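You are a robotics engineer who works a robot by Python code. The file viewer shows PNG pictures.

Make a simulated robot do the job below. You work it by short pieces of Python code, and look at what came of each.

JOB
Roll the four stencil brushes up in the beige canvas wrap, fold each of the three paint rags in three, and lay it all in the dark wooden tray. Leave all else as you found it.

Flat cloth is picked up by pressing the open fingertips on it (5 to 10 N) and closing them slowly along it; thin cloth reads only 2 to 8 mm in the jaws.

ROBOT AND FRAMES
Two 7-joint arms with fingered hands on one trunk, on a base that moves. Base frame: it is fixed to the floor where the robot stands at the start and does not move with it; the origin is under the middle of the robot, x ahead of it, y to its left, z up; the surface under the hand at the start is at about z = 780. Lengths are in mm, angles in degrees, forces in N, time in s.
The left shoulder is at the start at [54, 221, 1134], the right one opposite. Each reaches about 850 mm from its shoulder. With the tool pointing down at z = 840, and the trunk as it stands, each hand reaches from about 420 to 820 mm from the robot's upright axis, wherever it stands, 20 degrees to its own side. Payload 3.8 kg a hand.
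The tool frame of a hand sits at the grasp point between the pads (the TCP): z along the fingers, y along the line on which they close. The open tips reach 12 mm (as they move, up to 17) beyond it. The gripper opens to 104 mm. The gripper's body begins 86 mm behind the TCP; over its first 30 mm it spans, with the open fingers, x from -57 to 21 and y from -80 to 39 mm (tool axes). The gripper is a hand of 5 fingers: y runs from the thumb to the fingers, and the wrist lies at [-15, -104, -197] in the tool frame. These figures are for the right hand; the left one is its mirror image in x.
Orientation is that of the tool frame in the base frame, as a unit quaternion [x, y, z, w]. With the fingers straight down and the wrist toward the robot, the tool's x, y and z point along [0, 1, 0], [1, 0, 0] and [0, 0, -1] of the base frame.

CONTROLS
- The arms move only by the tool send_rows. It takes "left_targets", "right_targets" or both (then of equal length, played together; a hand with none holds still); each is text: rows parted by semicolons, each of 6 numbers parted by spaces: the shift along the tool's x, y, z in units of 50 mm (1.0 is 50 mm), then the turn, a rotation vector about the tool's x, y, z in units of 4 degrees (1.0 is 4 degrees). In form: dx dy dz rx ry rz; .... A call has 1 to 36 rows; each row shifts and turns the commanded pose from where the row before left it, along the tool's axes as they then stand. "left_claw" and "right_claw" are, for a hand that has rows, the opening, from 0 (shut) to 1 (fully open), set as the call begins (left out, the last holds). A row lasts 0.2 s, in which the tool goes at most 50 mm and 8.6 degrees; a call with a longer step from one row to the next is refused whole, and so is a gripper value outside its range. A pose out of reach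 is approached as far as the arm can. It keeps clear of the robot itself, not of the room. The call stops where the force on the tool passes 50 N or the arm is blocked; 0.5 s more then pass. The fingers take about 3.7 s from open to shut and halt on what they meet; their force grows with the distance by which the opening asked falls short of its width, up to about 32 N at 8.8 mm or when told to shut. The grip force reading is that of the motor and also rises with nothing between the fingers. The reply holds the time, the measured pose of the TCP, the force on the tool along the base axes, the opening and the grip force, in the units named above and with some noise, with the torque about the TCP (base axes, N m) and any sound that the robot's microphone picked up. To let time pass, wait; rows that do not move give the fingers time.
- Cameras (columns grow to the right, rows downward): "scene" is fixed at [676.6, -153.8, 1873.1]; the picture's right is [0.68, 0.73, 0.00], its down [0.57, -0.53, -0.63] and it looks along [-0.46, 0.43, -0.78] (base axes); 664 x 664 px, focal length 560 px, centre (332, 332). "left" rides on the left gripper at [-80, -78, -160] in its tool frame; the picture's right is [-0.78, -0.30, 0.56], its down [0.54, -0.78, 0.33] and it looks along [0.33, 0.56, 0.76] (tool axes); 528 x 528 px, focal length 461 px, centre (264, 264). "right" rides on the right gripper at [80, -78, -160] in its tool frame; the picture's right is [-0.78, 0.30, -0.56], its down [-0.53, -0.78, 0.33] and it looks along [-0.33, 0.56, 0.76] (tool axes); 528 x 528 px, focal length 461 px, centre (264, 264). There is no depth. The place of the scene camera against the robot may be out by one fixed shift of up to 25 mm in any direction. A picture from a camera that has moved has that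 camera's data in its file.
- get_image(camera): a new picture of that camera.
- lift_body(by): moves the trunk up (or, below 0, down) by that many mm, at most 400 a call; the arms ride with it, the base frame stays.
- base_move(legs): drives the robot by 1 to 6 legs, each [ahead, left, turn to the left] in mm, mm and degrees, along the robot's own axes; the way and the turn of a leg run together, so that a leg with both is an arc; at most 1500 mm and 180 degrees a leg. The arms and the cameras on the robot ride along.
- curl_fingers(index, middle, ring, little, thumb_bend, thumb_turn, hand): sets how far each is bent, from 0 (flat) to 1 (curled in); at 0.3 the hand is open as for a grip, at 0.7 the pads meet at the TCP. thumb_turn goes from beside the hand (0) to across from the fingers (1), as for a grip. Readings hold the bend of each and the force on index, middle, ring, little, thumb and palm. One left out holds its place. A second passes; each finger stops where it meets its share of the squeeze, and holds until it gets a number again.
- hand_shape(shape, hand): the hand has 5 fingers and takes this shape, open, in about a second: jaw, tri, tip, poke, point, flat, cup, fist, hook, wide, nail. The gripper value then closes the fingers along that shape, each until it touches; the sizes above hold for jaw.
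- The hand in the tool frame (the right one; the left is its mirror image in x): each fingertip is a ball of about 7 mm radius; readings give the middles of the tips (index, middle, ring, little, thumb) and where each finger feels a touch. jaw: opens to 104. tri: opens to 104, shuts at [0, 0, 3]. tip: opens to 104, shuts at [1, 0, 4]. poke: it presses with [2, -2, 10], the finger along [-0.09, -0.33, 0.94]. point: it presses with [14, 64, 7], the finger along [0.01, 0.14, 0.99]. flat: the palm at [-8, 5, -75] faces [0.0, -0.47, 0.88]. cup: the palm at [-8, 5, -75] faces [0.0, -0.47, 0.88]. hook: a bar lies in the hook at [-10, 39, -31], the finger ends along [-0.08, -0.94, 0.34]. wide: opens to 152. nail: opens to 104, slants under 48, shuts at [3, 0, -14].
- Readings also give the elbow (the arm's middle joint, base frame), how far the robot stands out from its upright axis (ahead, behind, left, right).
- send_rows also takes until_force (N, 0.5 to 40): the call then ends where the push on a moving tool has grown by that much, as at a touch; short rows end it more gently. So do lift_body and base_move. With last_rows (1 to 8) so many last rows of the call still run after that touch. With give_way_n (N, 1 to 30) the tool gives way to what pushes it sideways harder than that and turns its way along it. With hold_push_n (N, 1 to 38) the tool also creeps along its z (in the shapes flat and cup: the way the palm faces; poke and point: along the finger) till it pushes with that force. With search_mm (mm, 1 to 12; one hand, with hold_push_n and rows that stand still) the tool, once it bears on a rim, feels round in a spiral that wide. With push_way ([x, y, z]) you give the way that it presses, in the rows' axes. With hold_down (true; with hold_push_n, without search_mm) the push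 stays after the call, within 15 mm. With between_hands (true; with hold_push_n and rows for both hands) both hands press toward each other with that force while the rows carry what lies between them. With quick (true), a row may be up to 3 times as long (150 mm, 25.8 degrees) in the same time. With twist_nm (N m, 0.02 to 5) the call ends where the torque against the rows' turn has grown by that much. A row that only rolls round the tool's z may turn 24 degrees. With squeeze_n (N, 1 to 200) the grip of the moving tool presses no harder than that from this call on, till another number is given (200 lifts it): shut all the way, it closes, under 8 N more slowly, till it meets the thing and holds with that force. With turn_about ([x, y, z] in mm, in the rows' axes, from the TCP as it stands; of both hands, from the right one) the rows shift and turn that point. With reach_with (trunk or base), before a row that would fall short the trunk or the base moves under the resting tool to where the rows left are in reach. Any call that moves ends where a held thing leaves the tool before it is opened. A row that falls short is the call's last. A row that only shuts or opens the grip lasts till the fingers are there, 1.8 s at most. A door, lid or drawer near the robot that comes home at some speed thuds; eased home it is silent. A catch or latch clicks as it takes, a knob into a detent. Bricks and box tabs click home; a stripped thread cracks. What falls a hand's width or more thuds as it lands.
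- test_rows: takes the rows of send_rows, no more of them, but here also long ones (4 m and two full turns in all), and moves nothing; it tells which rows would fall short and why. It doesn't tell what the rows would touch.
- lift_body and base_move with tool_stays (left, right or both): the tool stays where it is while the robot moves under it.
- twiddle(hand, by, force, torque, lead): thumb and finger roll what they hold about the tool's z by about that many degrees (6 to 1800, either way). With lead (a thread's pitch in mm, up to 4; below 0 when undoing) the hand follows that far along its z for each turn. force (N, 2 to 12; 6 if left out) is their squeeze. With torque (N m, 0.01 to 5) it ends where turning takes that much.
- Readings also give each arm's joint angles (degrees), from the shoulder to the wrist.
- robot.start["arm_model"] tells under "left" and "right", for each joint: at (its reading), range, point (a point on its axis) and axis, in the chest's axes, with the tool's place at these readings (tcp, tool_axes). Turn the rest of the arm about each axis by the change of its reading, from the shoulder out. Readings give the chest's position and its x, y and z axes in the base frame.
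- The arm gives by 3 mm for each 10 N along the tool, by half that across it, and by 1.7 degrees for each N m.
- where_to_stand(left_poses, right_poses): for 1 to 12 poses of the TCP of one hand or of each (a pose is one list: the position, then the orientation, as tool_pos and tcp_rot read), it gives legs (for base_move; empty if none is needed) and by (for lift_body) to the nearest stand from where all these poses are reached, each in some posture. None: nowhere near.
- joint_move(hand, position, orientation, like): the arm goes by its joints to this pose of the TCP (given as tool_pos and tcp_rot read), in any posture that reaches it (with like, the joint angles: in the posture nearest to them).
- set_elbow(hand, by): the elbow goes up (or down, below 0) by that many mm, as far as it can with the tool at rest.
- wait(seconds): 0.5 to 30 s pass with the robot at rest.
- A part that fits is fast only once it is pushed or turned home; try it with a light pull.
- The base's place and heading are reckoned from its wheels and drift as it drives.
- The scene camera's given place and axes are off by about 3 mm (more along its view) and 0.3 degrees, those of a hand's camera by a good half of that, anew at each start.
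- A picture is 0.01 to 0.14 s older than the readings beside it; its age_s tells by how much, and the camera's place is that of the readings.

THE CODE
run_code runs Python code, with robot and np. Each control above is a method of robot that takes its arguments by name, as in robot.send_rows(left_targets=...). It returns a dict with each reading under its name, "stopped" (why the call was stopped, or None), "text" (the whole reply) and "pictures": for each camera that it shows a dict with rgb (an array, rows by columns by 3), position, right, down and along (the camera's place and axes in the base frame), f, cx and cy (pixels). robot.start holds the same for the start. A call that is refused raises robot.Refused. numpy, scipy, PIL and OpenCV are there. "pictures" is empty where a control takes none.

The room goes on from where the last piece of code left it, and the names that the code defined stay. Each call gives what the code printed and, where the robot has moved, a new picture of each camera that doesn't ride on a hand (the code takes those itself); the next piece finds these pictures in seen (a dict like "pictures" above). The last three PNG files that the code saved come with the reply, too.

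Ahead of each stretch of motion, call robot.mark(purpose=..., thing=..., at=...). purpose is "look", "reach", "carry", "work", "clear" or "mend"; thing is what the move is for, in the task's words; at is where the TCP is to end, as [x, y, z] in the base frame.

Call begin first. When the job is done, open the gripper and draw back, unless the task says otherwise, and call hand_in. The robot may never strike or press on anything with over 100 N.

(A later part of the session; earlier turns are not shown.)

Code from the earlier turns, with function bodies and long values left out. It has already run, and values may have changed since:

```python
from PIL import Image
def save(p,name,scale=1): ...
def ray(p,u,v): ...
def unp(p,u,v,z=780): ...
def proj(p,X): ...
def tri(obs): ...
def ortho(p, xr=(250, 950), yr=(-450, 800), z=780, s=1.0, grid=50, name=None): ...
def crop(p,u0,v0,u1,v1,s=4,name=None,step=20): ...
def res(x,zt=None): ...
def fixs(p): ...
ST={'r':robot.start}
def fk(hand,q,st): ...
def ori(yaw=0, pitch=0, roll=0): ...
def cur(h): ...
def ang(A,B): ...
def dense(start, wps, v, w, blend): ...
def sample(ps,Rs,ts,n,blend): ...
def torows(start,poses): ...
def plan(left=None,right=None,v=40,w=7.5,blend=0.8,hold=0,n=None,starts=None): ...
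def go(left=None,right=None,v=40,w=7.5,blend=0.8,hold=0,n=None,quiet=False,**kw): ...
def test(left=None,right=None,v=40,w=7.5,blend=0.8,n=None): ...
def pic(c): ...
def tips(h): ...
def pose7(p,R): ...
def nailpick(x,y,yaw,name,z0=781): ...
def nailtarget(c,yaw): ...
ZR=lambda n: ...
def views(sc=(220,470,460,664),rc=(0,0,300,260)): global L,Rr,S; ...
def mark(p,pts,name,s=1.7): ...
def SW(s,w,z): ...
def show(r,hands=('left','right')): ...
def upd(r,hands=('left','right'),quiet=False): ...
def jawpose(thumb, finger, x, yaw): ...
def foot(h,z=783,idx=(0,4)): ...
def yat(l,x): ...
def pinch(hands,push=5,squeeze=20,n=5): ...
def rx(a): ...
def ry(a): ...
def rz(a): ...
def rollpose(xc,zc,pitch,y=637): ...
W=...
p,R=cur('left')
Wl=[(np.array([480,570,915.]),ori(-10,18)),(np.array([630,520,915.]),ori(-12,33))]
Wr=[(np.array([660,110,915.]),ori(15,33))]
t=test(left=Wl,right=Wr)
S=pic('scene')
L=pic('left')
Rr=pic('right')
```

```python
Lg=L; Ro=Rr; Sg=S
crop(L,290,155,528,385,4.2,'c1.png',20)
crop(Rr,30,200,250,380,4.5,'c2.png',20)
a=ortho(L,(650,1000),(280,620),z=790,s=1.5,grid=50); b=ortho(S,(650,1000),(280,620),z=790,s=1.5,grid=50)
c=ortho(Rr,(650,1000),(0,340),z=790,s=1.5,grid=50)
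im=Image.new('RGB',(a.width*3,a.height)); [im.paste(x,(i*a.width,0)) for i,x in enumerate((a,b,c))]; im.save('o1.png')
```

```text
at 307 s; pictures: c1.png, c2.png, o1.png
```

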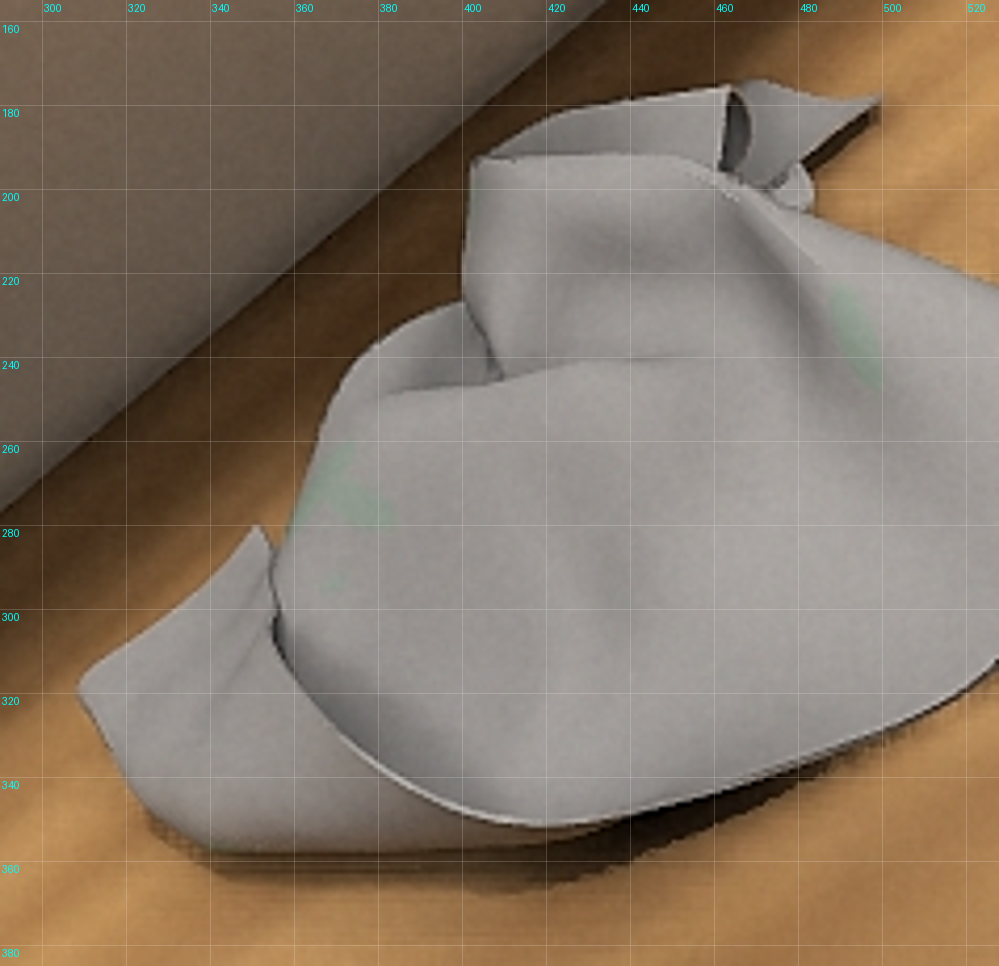

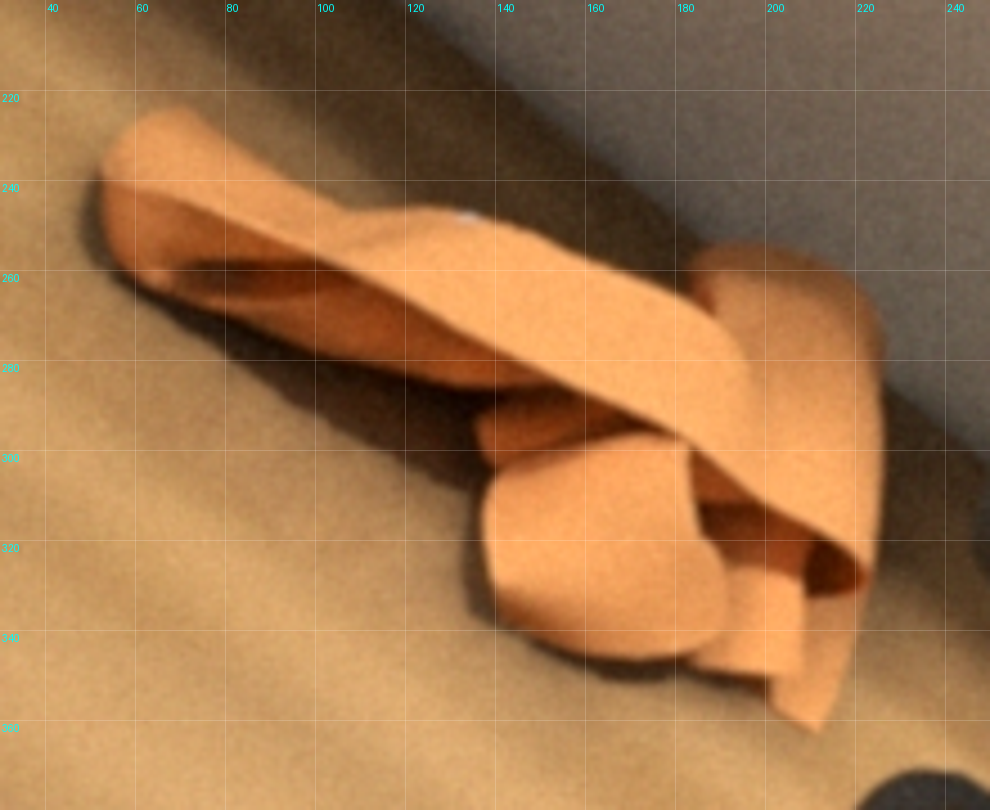

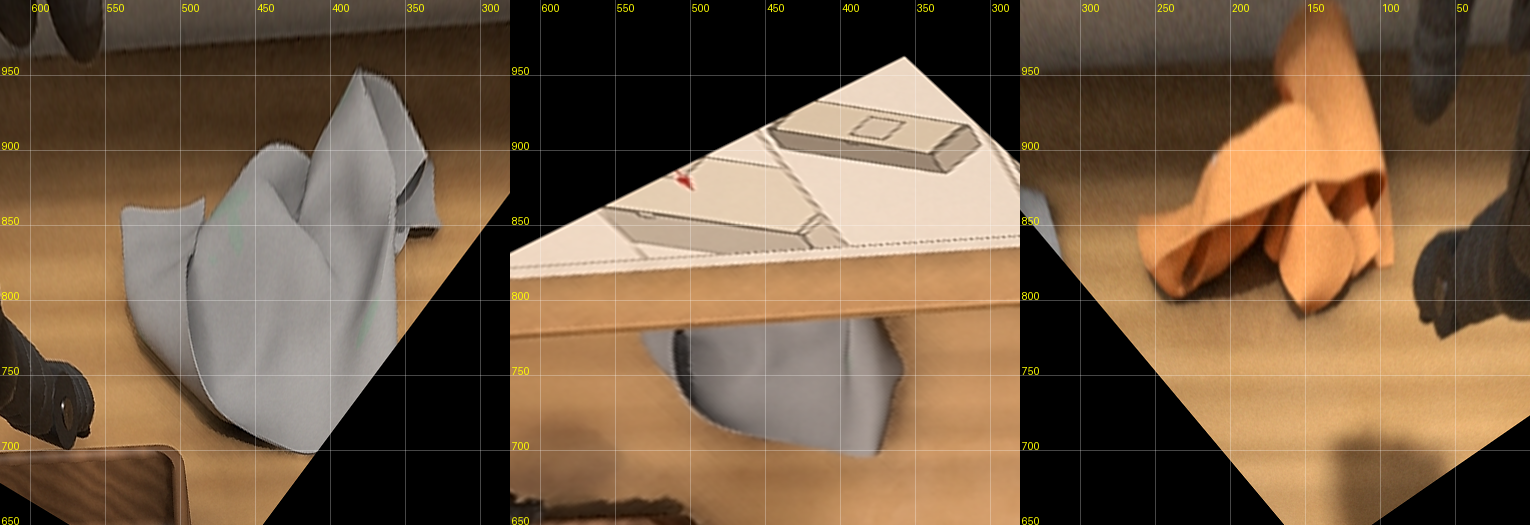

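```python
crop(S,180,280,420,540,4,'c1.png',20)
for uv in ((342,378),(335,460),(355,425)):
    print(uv,[unp(S,uv[0],uv[1],z).round().tolist() for z in (300,500,700,780,900)])
print(ST['r']['chest position'],ST['r']['stands out'])
print({k:type(v) for k,v in robot.start.items()})
```

```text
(342, 378) [[-64.0, 598.0, 300.0], [32.0, 502.0, 500.0], [128.0, 406.0, 700.0], [167.0, 367.0, 780.0], [225.0, 309.0, 900.0]]
(335, 460) [[139.0, 373.0, 300.0], [210.0, 306.0, 500.0], [280.0, 238.0, 700.0], [309.0, 211.0, 780.0], [351.0, 171.0, 900.0]]
(355, 425) [[95.0, 503.0, 300.0], [171.0, 419.0, 500.0], [247.0, 335.0, 700.0], [277.0, 301.0, 780.0], [323.0, 251.0, 900.0]]
[4.3, 266.9, 1141.8] [700.0, 320.0, 550.0, 500.0]
{'stopped': <class 'NoneType'>, 'text': <class 'str'>, 't': <class 'float'>, 'left_tool_pos': <class 'list'>, 'left_tcp_rot': <class 'list'>, 'left_wrist_force': <class 'list'>, 'left_torque': <class 'list'>, 'left_opening': <class 'float'>, 'left_grasp_force': <class 'float'>, 'left_shape': <class 'str'>, 'left_bend': <class 'list'>, 'left_finger forces': <class 'list'>, 'left_fingertips': <class 'list'>, 'left_joint angles': <class 'list'>, 'left_elbow': <class 'list'>, 'right_tool_pos': <class 'list'>, 'right_tcp_rot': <class 'list'>, 'right_wrist_force': <class 'list'>, 'right_torque': <class 'list'>, 'right_opening': <class 'float'>, 'right_grasp_force': <class 'float'>, 'right_shape': <class 'str'>, 'right_bend': <class 'list'>, 'right_finger forces': <class 'list'>, 'right_fingertips': <class 'list'>, 'right_joint angles': <class 'list'>, 'right_elbow': <class 'list'>, 'trunk travel left (down, up)': <class 'list'>, 'robot x, y, heading': <class 'list'>, 'stands out': <class 'list'>, 'chest position': <class 'list'>, 'chest axes': <class 'list'>, 'pictures':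 <class 'dict'>, 'arm_model': <class 'dict'>}
at 307 s; pictures: c1.png
```

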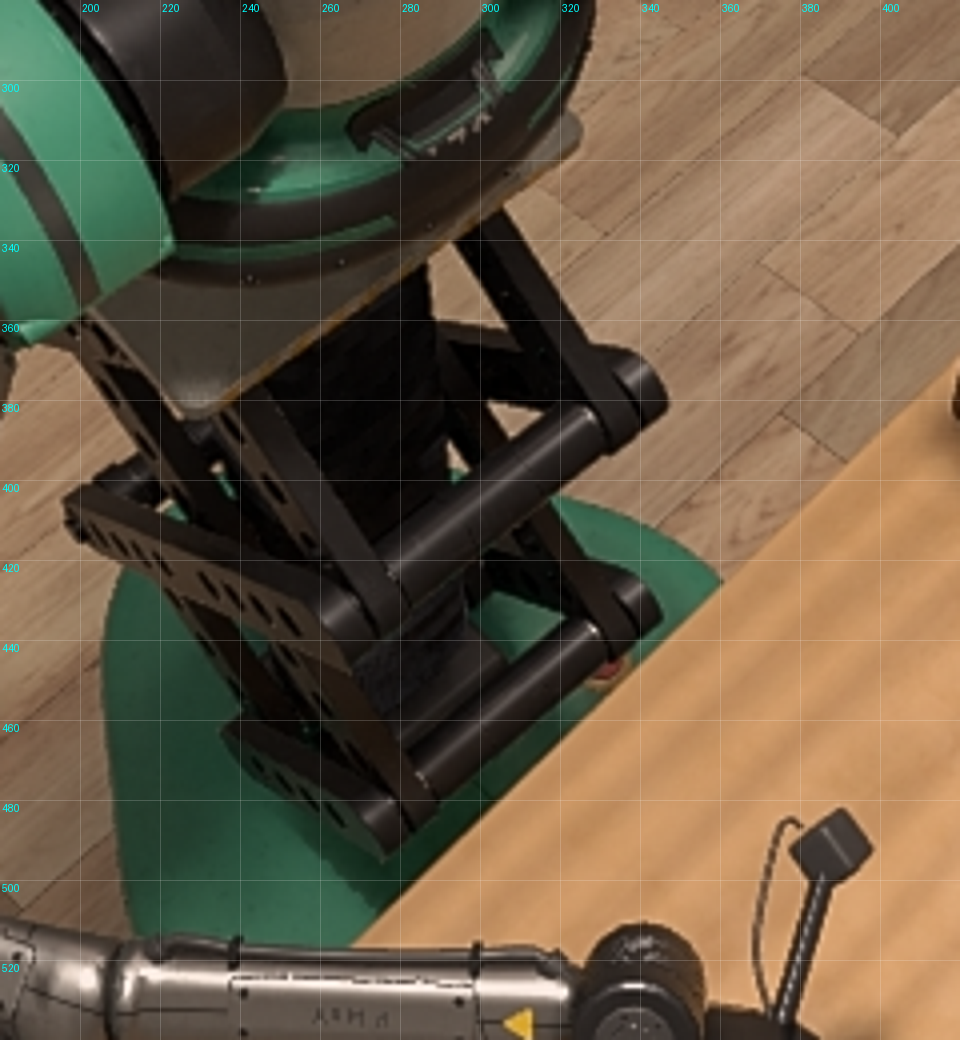

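```python
for nm,h,P,R in [('B p0','left',[845,332,797],ori(-15,0)),('B p10','left',[845,332,797],ori(-15,10)),('B p25','left',[845,332,797],ori(-15,25)),('C','left',[700,385,797],ori(-15,0)),
                 ('orange','right',[825,97,797],ori(5,0)),('orange p10','right',[825,97,797],ori(5,10)),('blue','right',[780,-97,797],ori(-10,0))]:
    k={h+'_poses':[pose7(np.array(P,float),R)]}
    print(nm,robot.where_to_stand(**k)['text'].replace('\n',' '))
test(right=[(np.array([825,97,797.]),ori(5,10))])
test(left=[(np.array([845,332,797.]),ori(-15,10))])
```

```text
B p0 legs: [[225.0, -75.0, 0.0]] by: -100.0
B p10 legs: [[150.0, 0.0, 0.0]] by: -100.0
B p25 legs: [[150.0, 0.0, 0.0]] by: -100.0
C legs: [] by: -200.0
orange legs: [[150.0, 0.0, 0.0]] by: -100.0
orange p10 legs: [[150.0, 0.0, 0.0]] by: -100.0
blue legs: [[150.0, 0.0, 0.0]] by: -100.0
right hand would fall short: row 5, 6 (row 5: the arm is stretched; short by 6.0 mm and 1.0 degrees; the last pose is in reach with the trunk moved by -200.0 mm; with reach_with the robot looks for a place from which the rows are in reach)
right fingertips at the last pose, as now bent (base frame): [[842.0, 98.0, 796.0], [813.0, 88.0, 843.0], [810.0, 70.0, 851.0], [809.0, 58.0, 857.0], [807.0, 95.0, 791.0]]
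left hand would fall short: row 7, 8 (row 7: the arm is stretched; short by 37.0 mm and 3.0 degrees; the last pose is in reach with the trunk moved by -150.0 mm; with reach_with the robot looks for a place from which the rows are in reach)
left fingertips at the last pose, as now bent (base frame): [[875.0, 317.0, 801.0], [881.0, 333.0, 801.0], [884.0, 350.0, 805.0], [888.0, 365.0, 817.0], [813.0, 340.0, 790.0]]
at 307 s; pictures: scene
```

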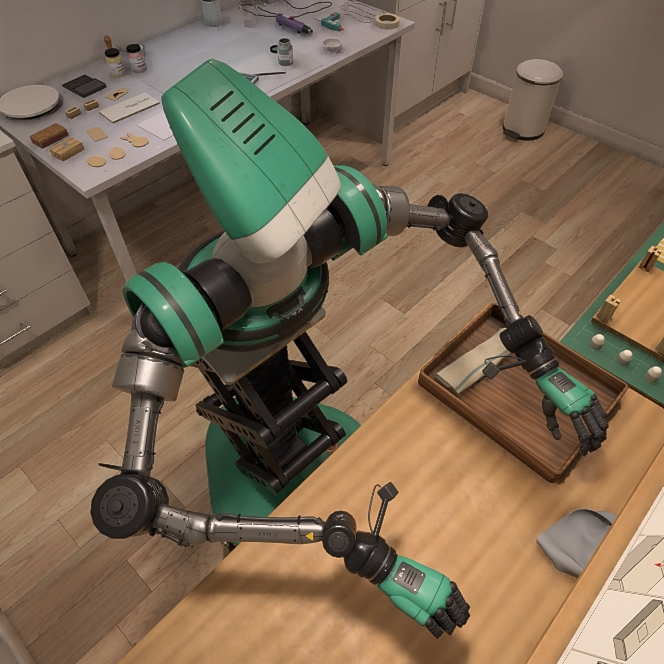

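```python
Wl=[(np.array([745,500,885.]),ori(-15,22))]
Wr=[(np.array([650,320,865.]),ori(38,18))]
t=test(left=Wl,right=Wr)
if 'every row' in t['text']:
    robot.mark(purpose='reach',thing='grey paint rag',at=[745,500,885])
    r=upd(robot.hand_shape(shape='tip',hand='left'),quiet=True)
    r=go(left=Wl,right=Wr,v=30,left_claw=0.3)
    S=pic('scene'); L=pic('left'); Rr=pic('right')
    save(L,'l.png',1.8); save(Rr,'r.png',1.8)
```

```text
every row is in reach
left fingertips at the last pose, as now bent (base frame): [[774.0, 486.0, 895.0], [779.0, 502.0, 895.0], [782.0, 519.0, 899.0], [784.0, 534.0, 911.0], [715.0, 508.0, 870.0]]
right fingertips at the last pose, as now bent (base frame): [[663.0, 330.0, 867.0], [640.0, 302.0, 909.0], [646.0, 285.0, 917.0], [651.0, 274.0, 922.0], [637.0, 310.0, 858.0]]
t 310.1 stopped: None
  left [744.8, 498.9, 886.8] y [ 0.89 -0.24  0.38] z [ 0.37 -0.1  -0.92] F [0.0, -0.1, -0.1] open 32.1 grip 0.1
  right [649.5, 319.9, 865.5] y [0.75 0.58 0.31] z [ 0.24  0.19 -0.95] F [-0.2, 0.3, 0.3] open 20.9 grip 0.1
at 310 s; pictures: scene, l.png, r.png
```

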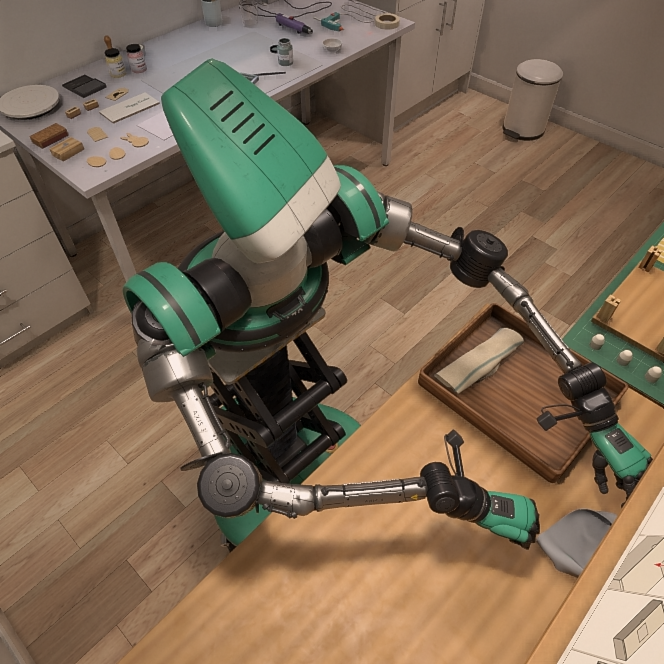

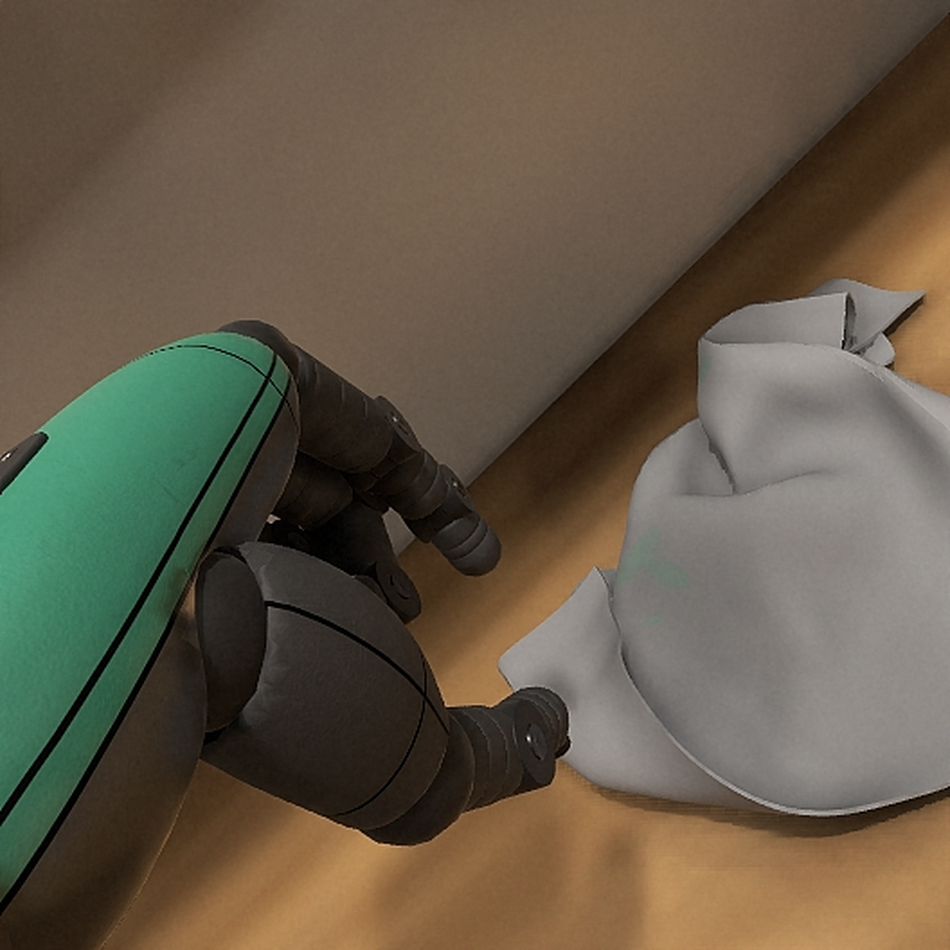

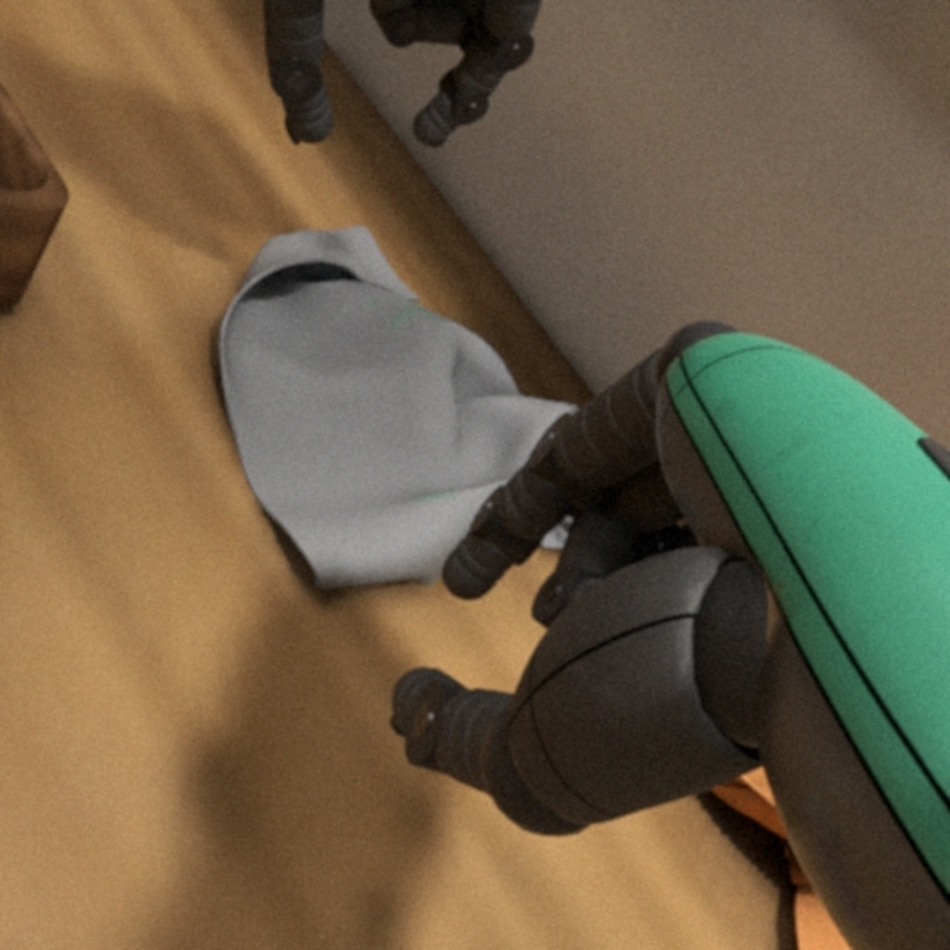

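```python
Lg2=L; Rg2=Rr
crop(L,265,290,385,410,8,'c1.png',10)
crop(L,380,140,528,240,6.5,'c2.png',10)
crop(Rr,110,110,270,210,6,'c3.png',10)
```

```text
at 310 s; pictures: c1.png, c2.png, c3.png
```

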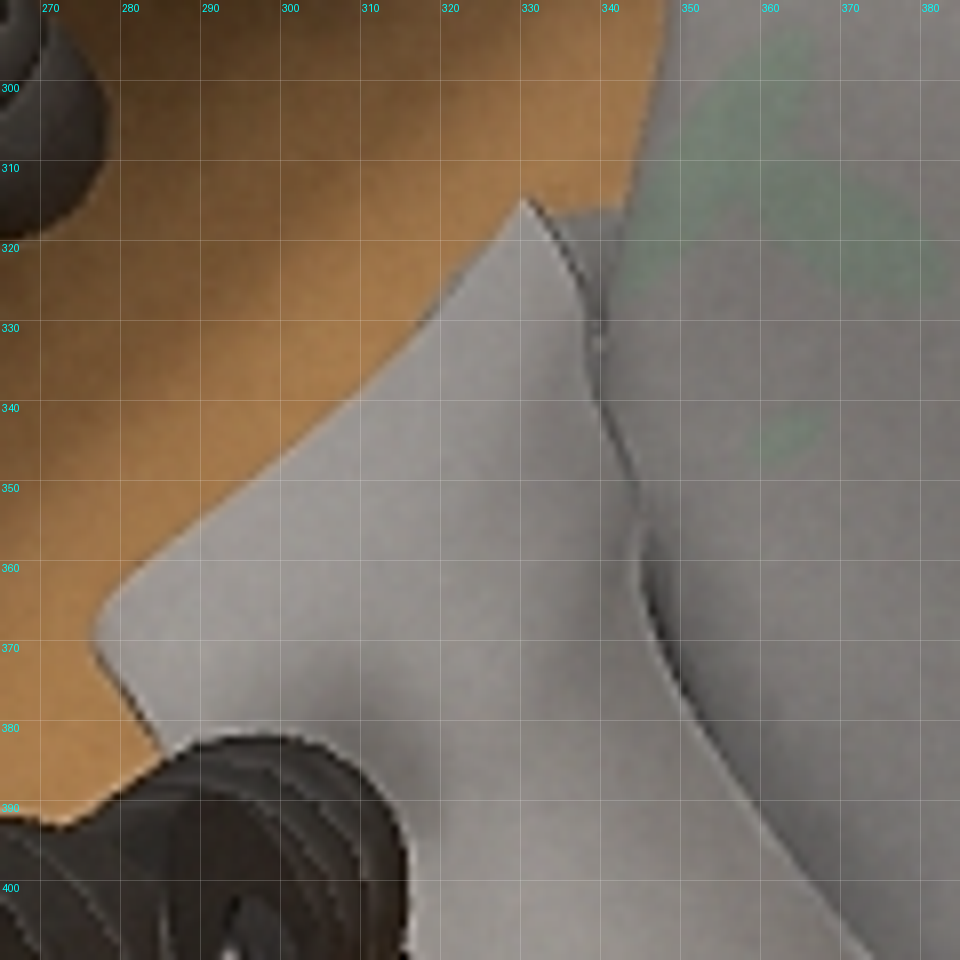

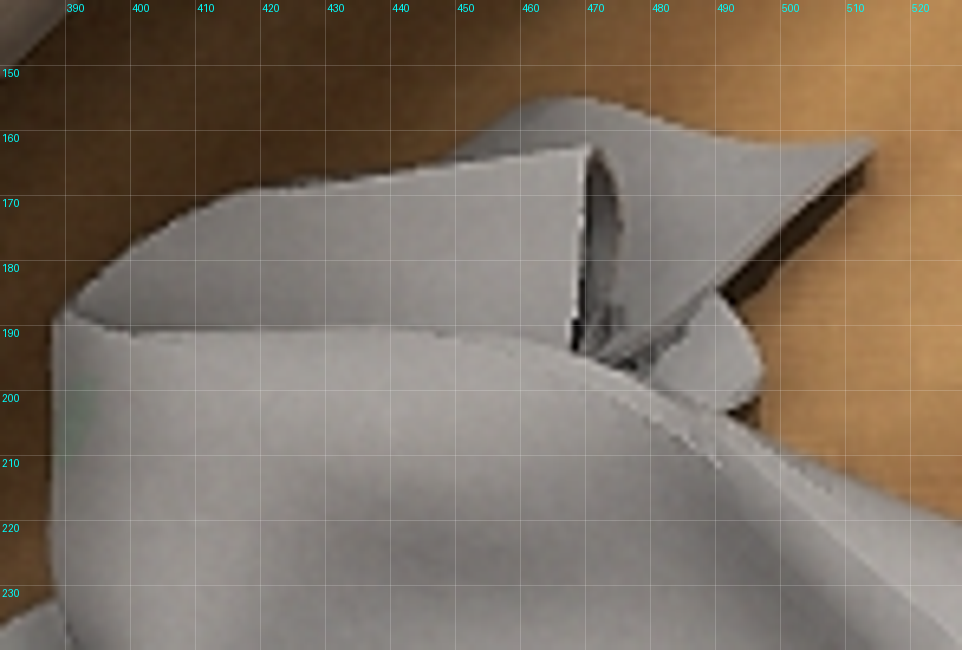

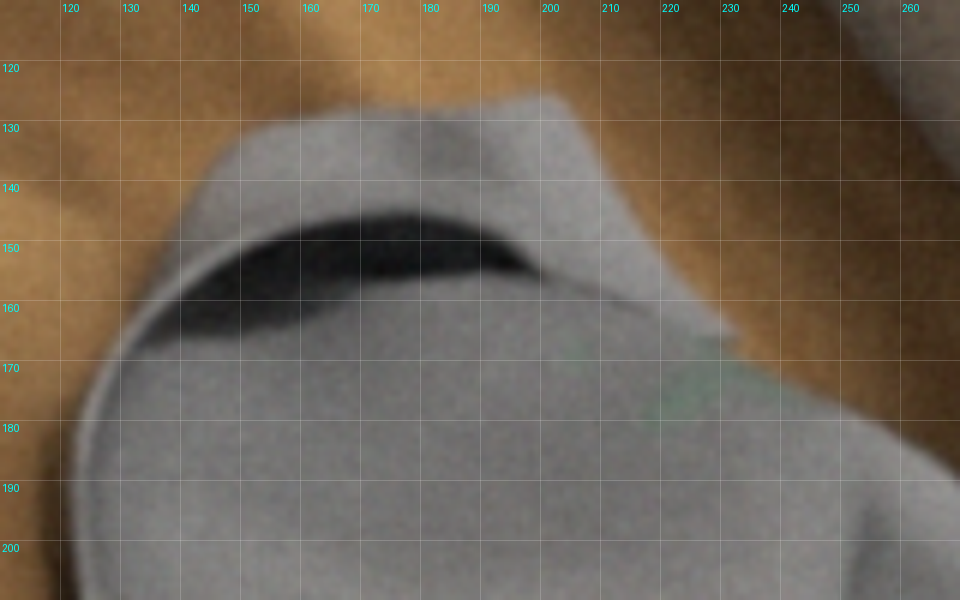

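```python
def T(nm,obs):
    X,e=tri(obs); print(nm,X.round(),[np.round(x,1).tolist() for x in e]); return X
T("A'",[(Lg,351,280),(Lg2,330.5,314.7)]); T("A' +R",[(Lg,351,280),(Lg2,330.5,314.7),(Rg2,233,166)])
T("A",[(Lg,308.5,319),(Lg2,276.7,369)]); T("A +R",[(Lg,308.5,319),(Lg2,276.7,369),(Rg2,202,126)])
T("B",[(Lg,500,177.5),(Lg2,515,162)]); T("B +R",[(Lg,500,177.5),(Lg2,515,162),(Ro,22,175)])
T("tube",[(Lg,463.5,175.5),(Lg2,470.5,162.2)])
T("tube back",[(Lg,402,193),(Lg2,388,189)])
T("B edge hump",[(Lg,470,174),(Lg2,466,155)])
T("rim end",[(Lg,355,305),(Lg2,344.5,358),(Rg2,199,155)])
print(unp(Lg2,515,162,788).round(),unp(Lg2,513,168,784).round(),unp(Lg2,490,184,790).round())
ortho(Lg2,(780,960),(300,560),z=795,s=3.6,grid=20,name='o1.png')
ortho(S,(270,470),(470,810),z=808,s=2.8,grid=25,name='o2.png')
```

```text
A' [827. 482. 812.] [[1.3, -0.5], [-1.6, 0.8]]
A' +R [845. 483. 796.] [[4.4, 4.1], [-0.2, 0.2], [4.5, -3.9]]
A [830. 534. 805.] [[1.3, -0.3], [-1.7, 0.5]]
A +R [849. 538. 790.] [[3.6, 4.0], [-0.2, -1.7], [2.8, -3.5]]
B [836. 330. 798.] [[0.8, -1.1], [-1.0, 1.5]]
B +R [857. 321. 788.] [[1.0, -3.3], [-7.1, -4.7], [-7.5, 4.8]]
tube [838. 353. 820.] [[0.9, -1.2], [-1.1, 1.7]]
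tube back [858. 399. 833.] [[0.8, -0.8], [-1.0, 1.2]]
B edge hump [880. 335. 796.] [[0.4, -0.5], [-0.4, 0.7]]
rim end [803. 492. 799.] [[4.6, 3.5], [-1.2, 0.4], [3.9, -3.4]]
[848. 322. 788.] [850. 325. 784.] [846. 345. 790.]
at 310 s; pictures: o1.png, o2.png
```

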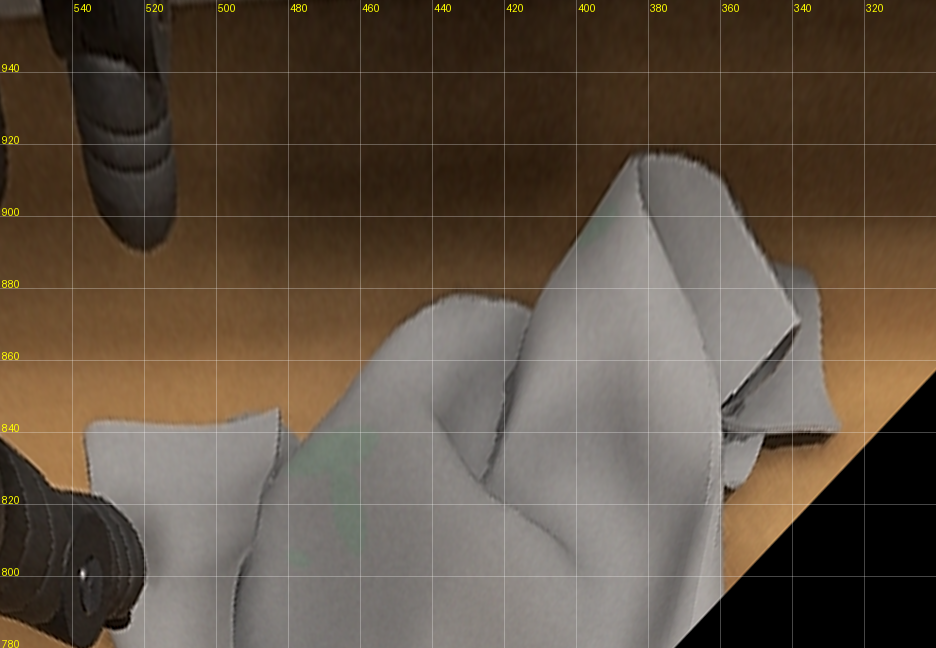

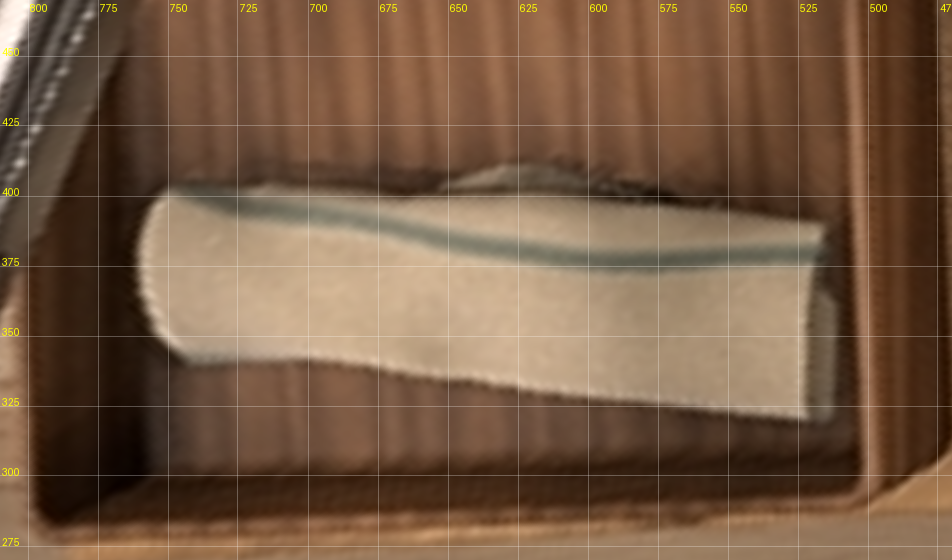

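```python
robot.mark(purpose='reach',thing='grey paint rag',at=[848,330,797])
r=upd(robot.lift_body(by=-150,tool_stays='both'))
for k in ('chest position','chest axes','left_elbow','right_elbow','trunk travel left (down, up)','left_joint angles','right_joint angles'): print(k,r[k])
print(fk('left',r['left_joint angles'],r)[2].round())
for pt in (0,5,10):
    test(left=[(np.array([835,335,860.]),ori(-12,pt+5)),(np.array([846,330,795.]),ori(-12,pt))])
```

```text
t 313.1 stopped: None
  left [745.1, 499.8, 887.1] y [ 0.89 -0.24  0.38] z [ 0.37 -0.1  -0.92] F [-0.3, 0.3, -0.3] open 32.1 grip 0.0
  right [649.8, 319.8, 866.9] y [0.75 0.58 0.31] z [ 0.24  0.19 -0.95] F [0.0, 0.5, 0.3] open 20.9 grip 0.0
chest position [71.5, 266.9, 971.8]
chest axes [[0.9222, -0.0014, -0.3866], [0.0015, 1.0, 0.0], [0.3866, -0.0005, 0.9222]]
left_elbow [307.0, 701.0, 920.9]
right_elbow [378.1, -61.9, 918.0]
trunk travel left (down, up) [-65.0, 391.0]
left_joint angles [97.9, 51.6, -57.3, 88.7, 61.0, -53.8, 20.5]
right_joint angles [102.2, 26.8, -66.6, 96.0, 55.9, -60.5, 30.6]
[[ 108.  419.  957.]
 [ 109.  488.  957.]
 [ 161.  556.  943.]
 [ 307.  701.  921.]
 [ 407.  671.  952.]
 [ 583.  558. 1030.]
 [ 629.  546. 1002.]]
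left hand would fall short: row 6, 7 (row 6: the arm is stretched; short by 20.0 mm and 2.0 degrees; no clear posture reaches the last pose from here; it does with the base 71.0 mm ahead and -71.0 to the left; with reach_with the robot looks for a place from which the rows are in reach)
left fingertips at the last pose, as now bent (base frame): [[868.0, 325.0, 789.0], [843.0, 339.0, 840.0], [844.0, 356.0, 848.0], [845.0, 367.0, 855.0], [822.0, 335.0, 790.0]]
left hand would fall short: row 7 (row 7: the arm is stretched; short by 24.0 mm and 2.0 degrees; the last pose is in reach with the trunk moved by -50.0 mm; with reach_with the robot looks for a place from which the rows are in reach)
left fingertips at the last pose, as now bent (base frame): [[868.0, 325.0, 791.0], [839.0, 340.0, 840.0], [839.0, 357.0, 847.0], [840.0, 368.0, 854.0], [822.0, 335.0, 788.0]]
every row is in reach
left fingertips at the last pose, as now bent (base frame): [[868.0, 325.0, 793.0], [835.0, 341.0, 839.0], [835.0, 358.0, 846.0], [835.0, 369.0, 853.0], [823.0, 335.0, 786.0]]
at 313 s; pictures: scene
```

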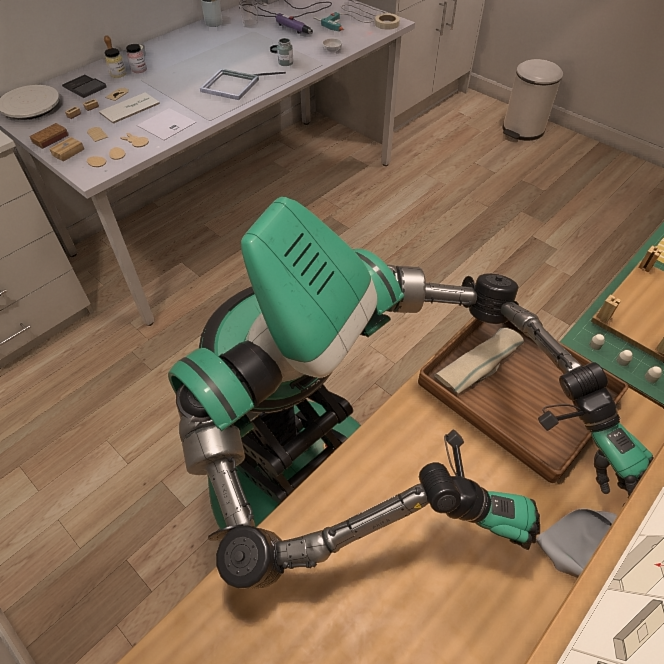

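```python
def wrist(h,P,R): return np.array(P)+R@np.array([15 if h=='left' else -15,-104,-197.])
def shoulder(h):
    r=ST['r']; return fk(h,r[h+'_joint angles'],r)[2][1]
def ok(left=None,right=None,**kw):
    t=robot.test_rows(**plan(left,right,**kw))['text']; return 'every row' in t, t.split('\n')[0][:170]
B=np.array([848,329,795.])
print('ref',np.linalg.norm(wrist('left',[846,330,795],ori(-12,10))-shoulder('left')),np.linalg.norm(wrist('left',[846,330,795],ori(-12,5))-shoulder('left')))
for y,p_,ro in [(8,5,-15),(15,4,-20),(20,3,-22),(25,3,-25),(15,5,-22)]:
    R=ori(y,p_,ro)
    print(y,p_,ro,round(np.linalg.norm(wrist('left',B,R)-shoulder('left'))),ok(left=[(B+[-15,0,60],R),(B,R)]))
```

```text
ref 617.866774494585 634.0667356422391
8 5 -15 622 (True, 'every row is in reach')
15 4 -20 616 (True, 'every row is in reach')
20 3 -22 614 (True, 'every row is in reach')
25 3 -25 608 (True, 'every row is in reach')
15 5 -22 611 (True, 'every row is in reach')
at 313 s; pictures: scene
```

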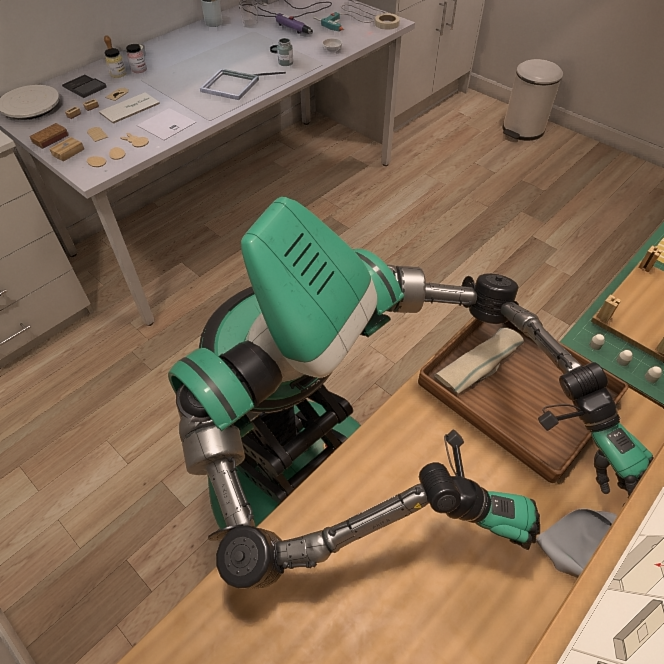

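```python
RB=ori(15,4,-18)
Wl=[(np.array([800,410,890.]),ori(0,12,-8)),(B+[-8,4,50],RB)]
Wr=[(np.array([635,120,895.]),ori(20,25))]
print(ok(left=Wl+[(B,RB)],right=Wr))
robot.mark(purpose='reach',thing='grey paint rag',at=B.tolist())
r=go(left=Wl,right=Wr,v=30,left_claw=0.24)
print(r['left_elbow'],r['right_elbow'])
L=pic('left'); Rr=pic('right')
t=tips('left'); p,R=cur('left')
ft=[t[i]-p+B for i in (0,4)]
print(ft)
mark(L,ft,'l.png'); mark(Rr,ft,'r.png'); ortho(L,(780,920),(270,410),z=790,s=6,grid=10,name='o1.png')
```

```text
(True, 'every row is in reach')
t 314.9 stopped: None
  left [839.8, 333.1, 843.2] y [0.96 0.25 0.07] z [ 0.14 -0.28 -0.95] F [0.2, 0.1, 0.0] open 22.6 grip 0.0
  right [635.7, 119.5, 893.3] y [0.85 0.31 0.42] z [ 0.39  0.15 -0.91] F [0.0, 1.0, 0.2] open 20.9 grip 0.0
[402.1, 483.0, 960.0] [273.0, -194.1, 920.7]
[array([867.4, 331.6, 792.7]), array([829.1, 323.1, 790.9])]
at 315 s; pictures: scene, l.png, r.png, o1.png
```

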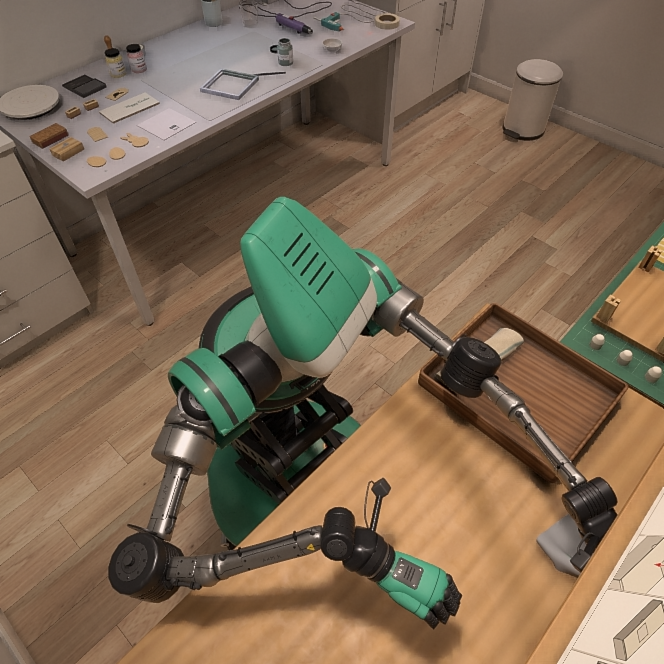

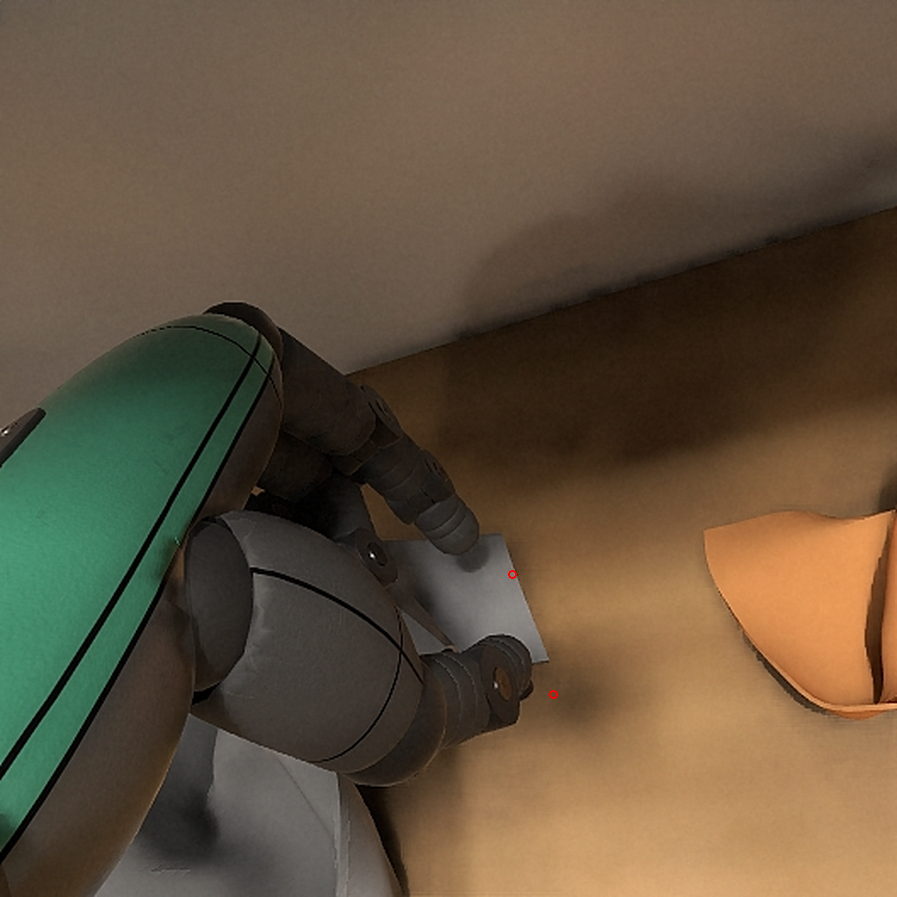

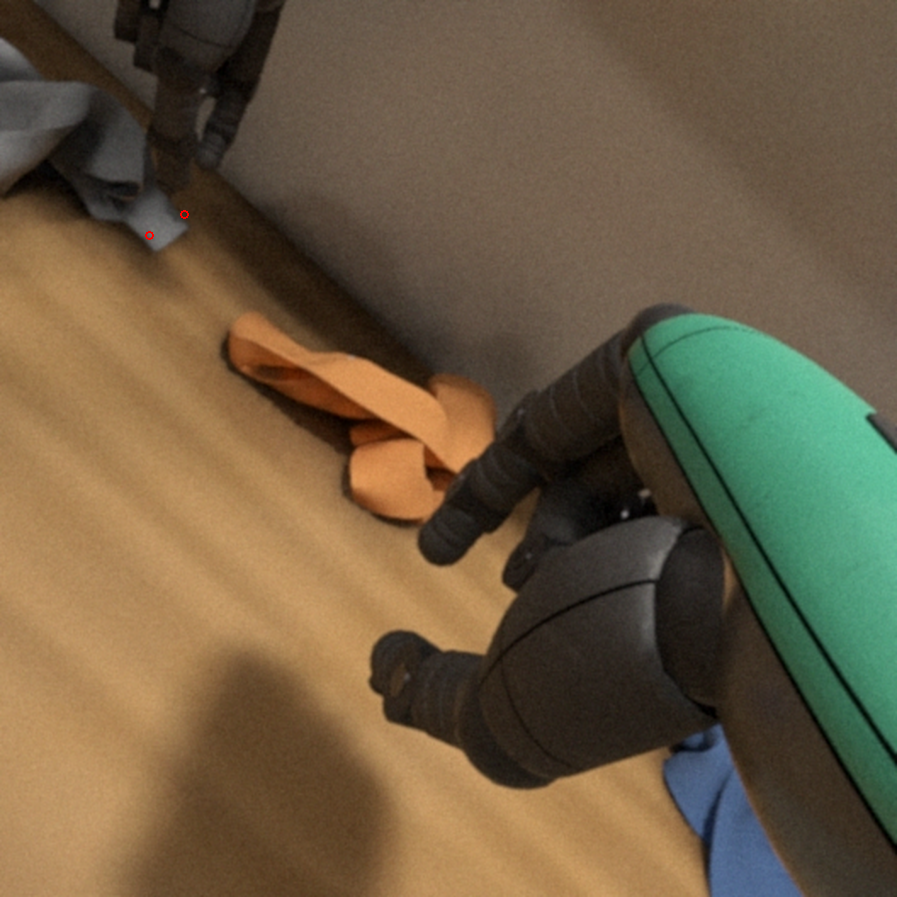

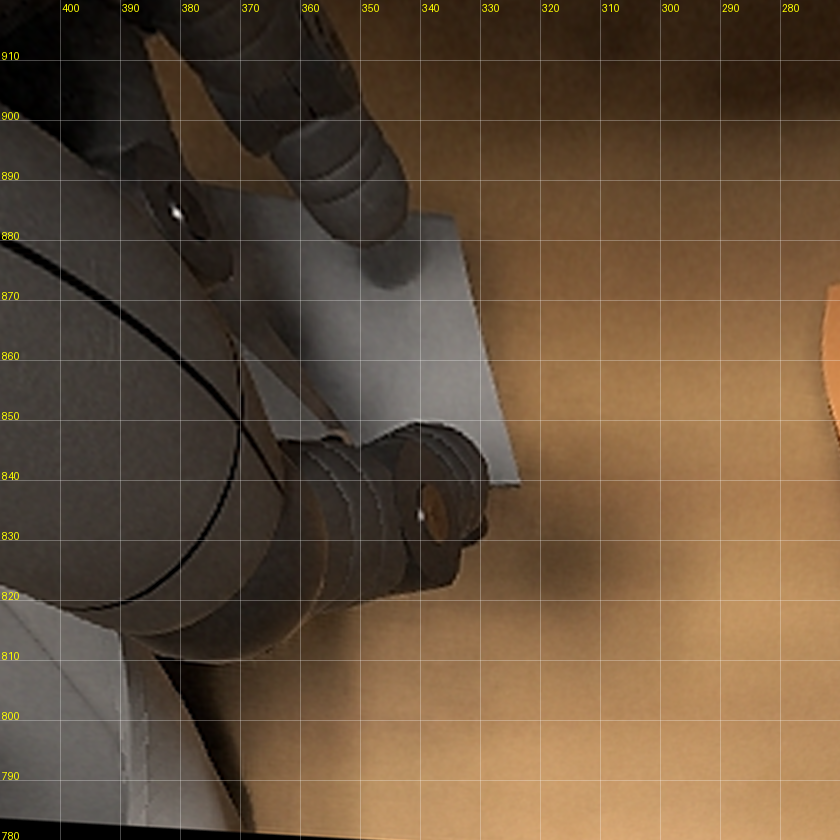

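```python
B=np.array([839,331.5,799.])
robot.mark(purpose='reach',thing='grey paint rag',at=B.tolist())
r=go(left=[(B+[0,-3,18],RB,12),(B,RB,7)])
r=pinch(['left'])
print(tips('left'),r['left_finger forces'])
L=pic('left'); Rr=pic('right')
crop(L,170,220,400,450,4,'c1.png',0); crop(Rr,0,30,200,200,4.5,'c2.png',0)
```

```text
t 316.3 stopped: None
  left [838.3, 331.4, 801.4] y [0.96 0.26 0.07] z [ 0.14 -0.28 -0.95] F [-0.4, 0.3, 3.7] open 22.9 grip 0.0
t 317.1 stopped: None
  left [838.2, 331.4, 801.3] y [0.96 0.26 0.07] z [ 0.14 -0.28 -0.95] F [-0.96, 0.24, 4.34] open 23.2 grip 0.0
t 323.1 stopped: None
  left [838.2, 330.0, 800.7] y [0.96 0.26 0.07] z [ 0.15 -0.28 -0.95] F [-0.52, -1.18, 4.19] open 0.0 grip 19.9
[[842.5 327.8 797.7]
 [825.3 353.8 853. ]
 [819.2 370.5 854.9]
 [815.  382.5 856.2]
 [835.4 328.2 797. ]] [0.1, 0.0, 0.1, 0.0, 0.1, 0.1]
at 324 s; pictures: scene, c1.png, c2.png
```

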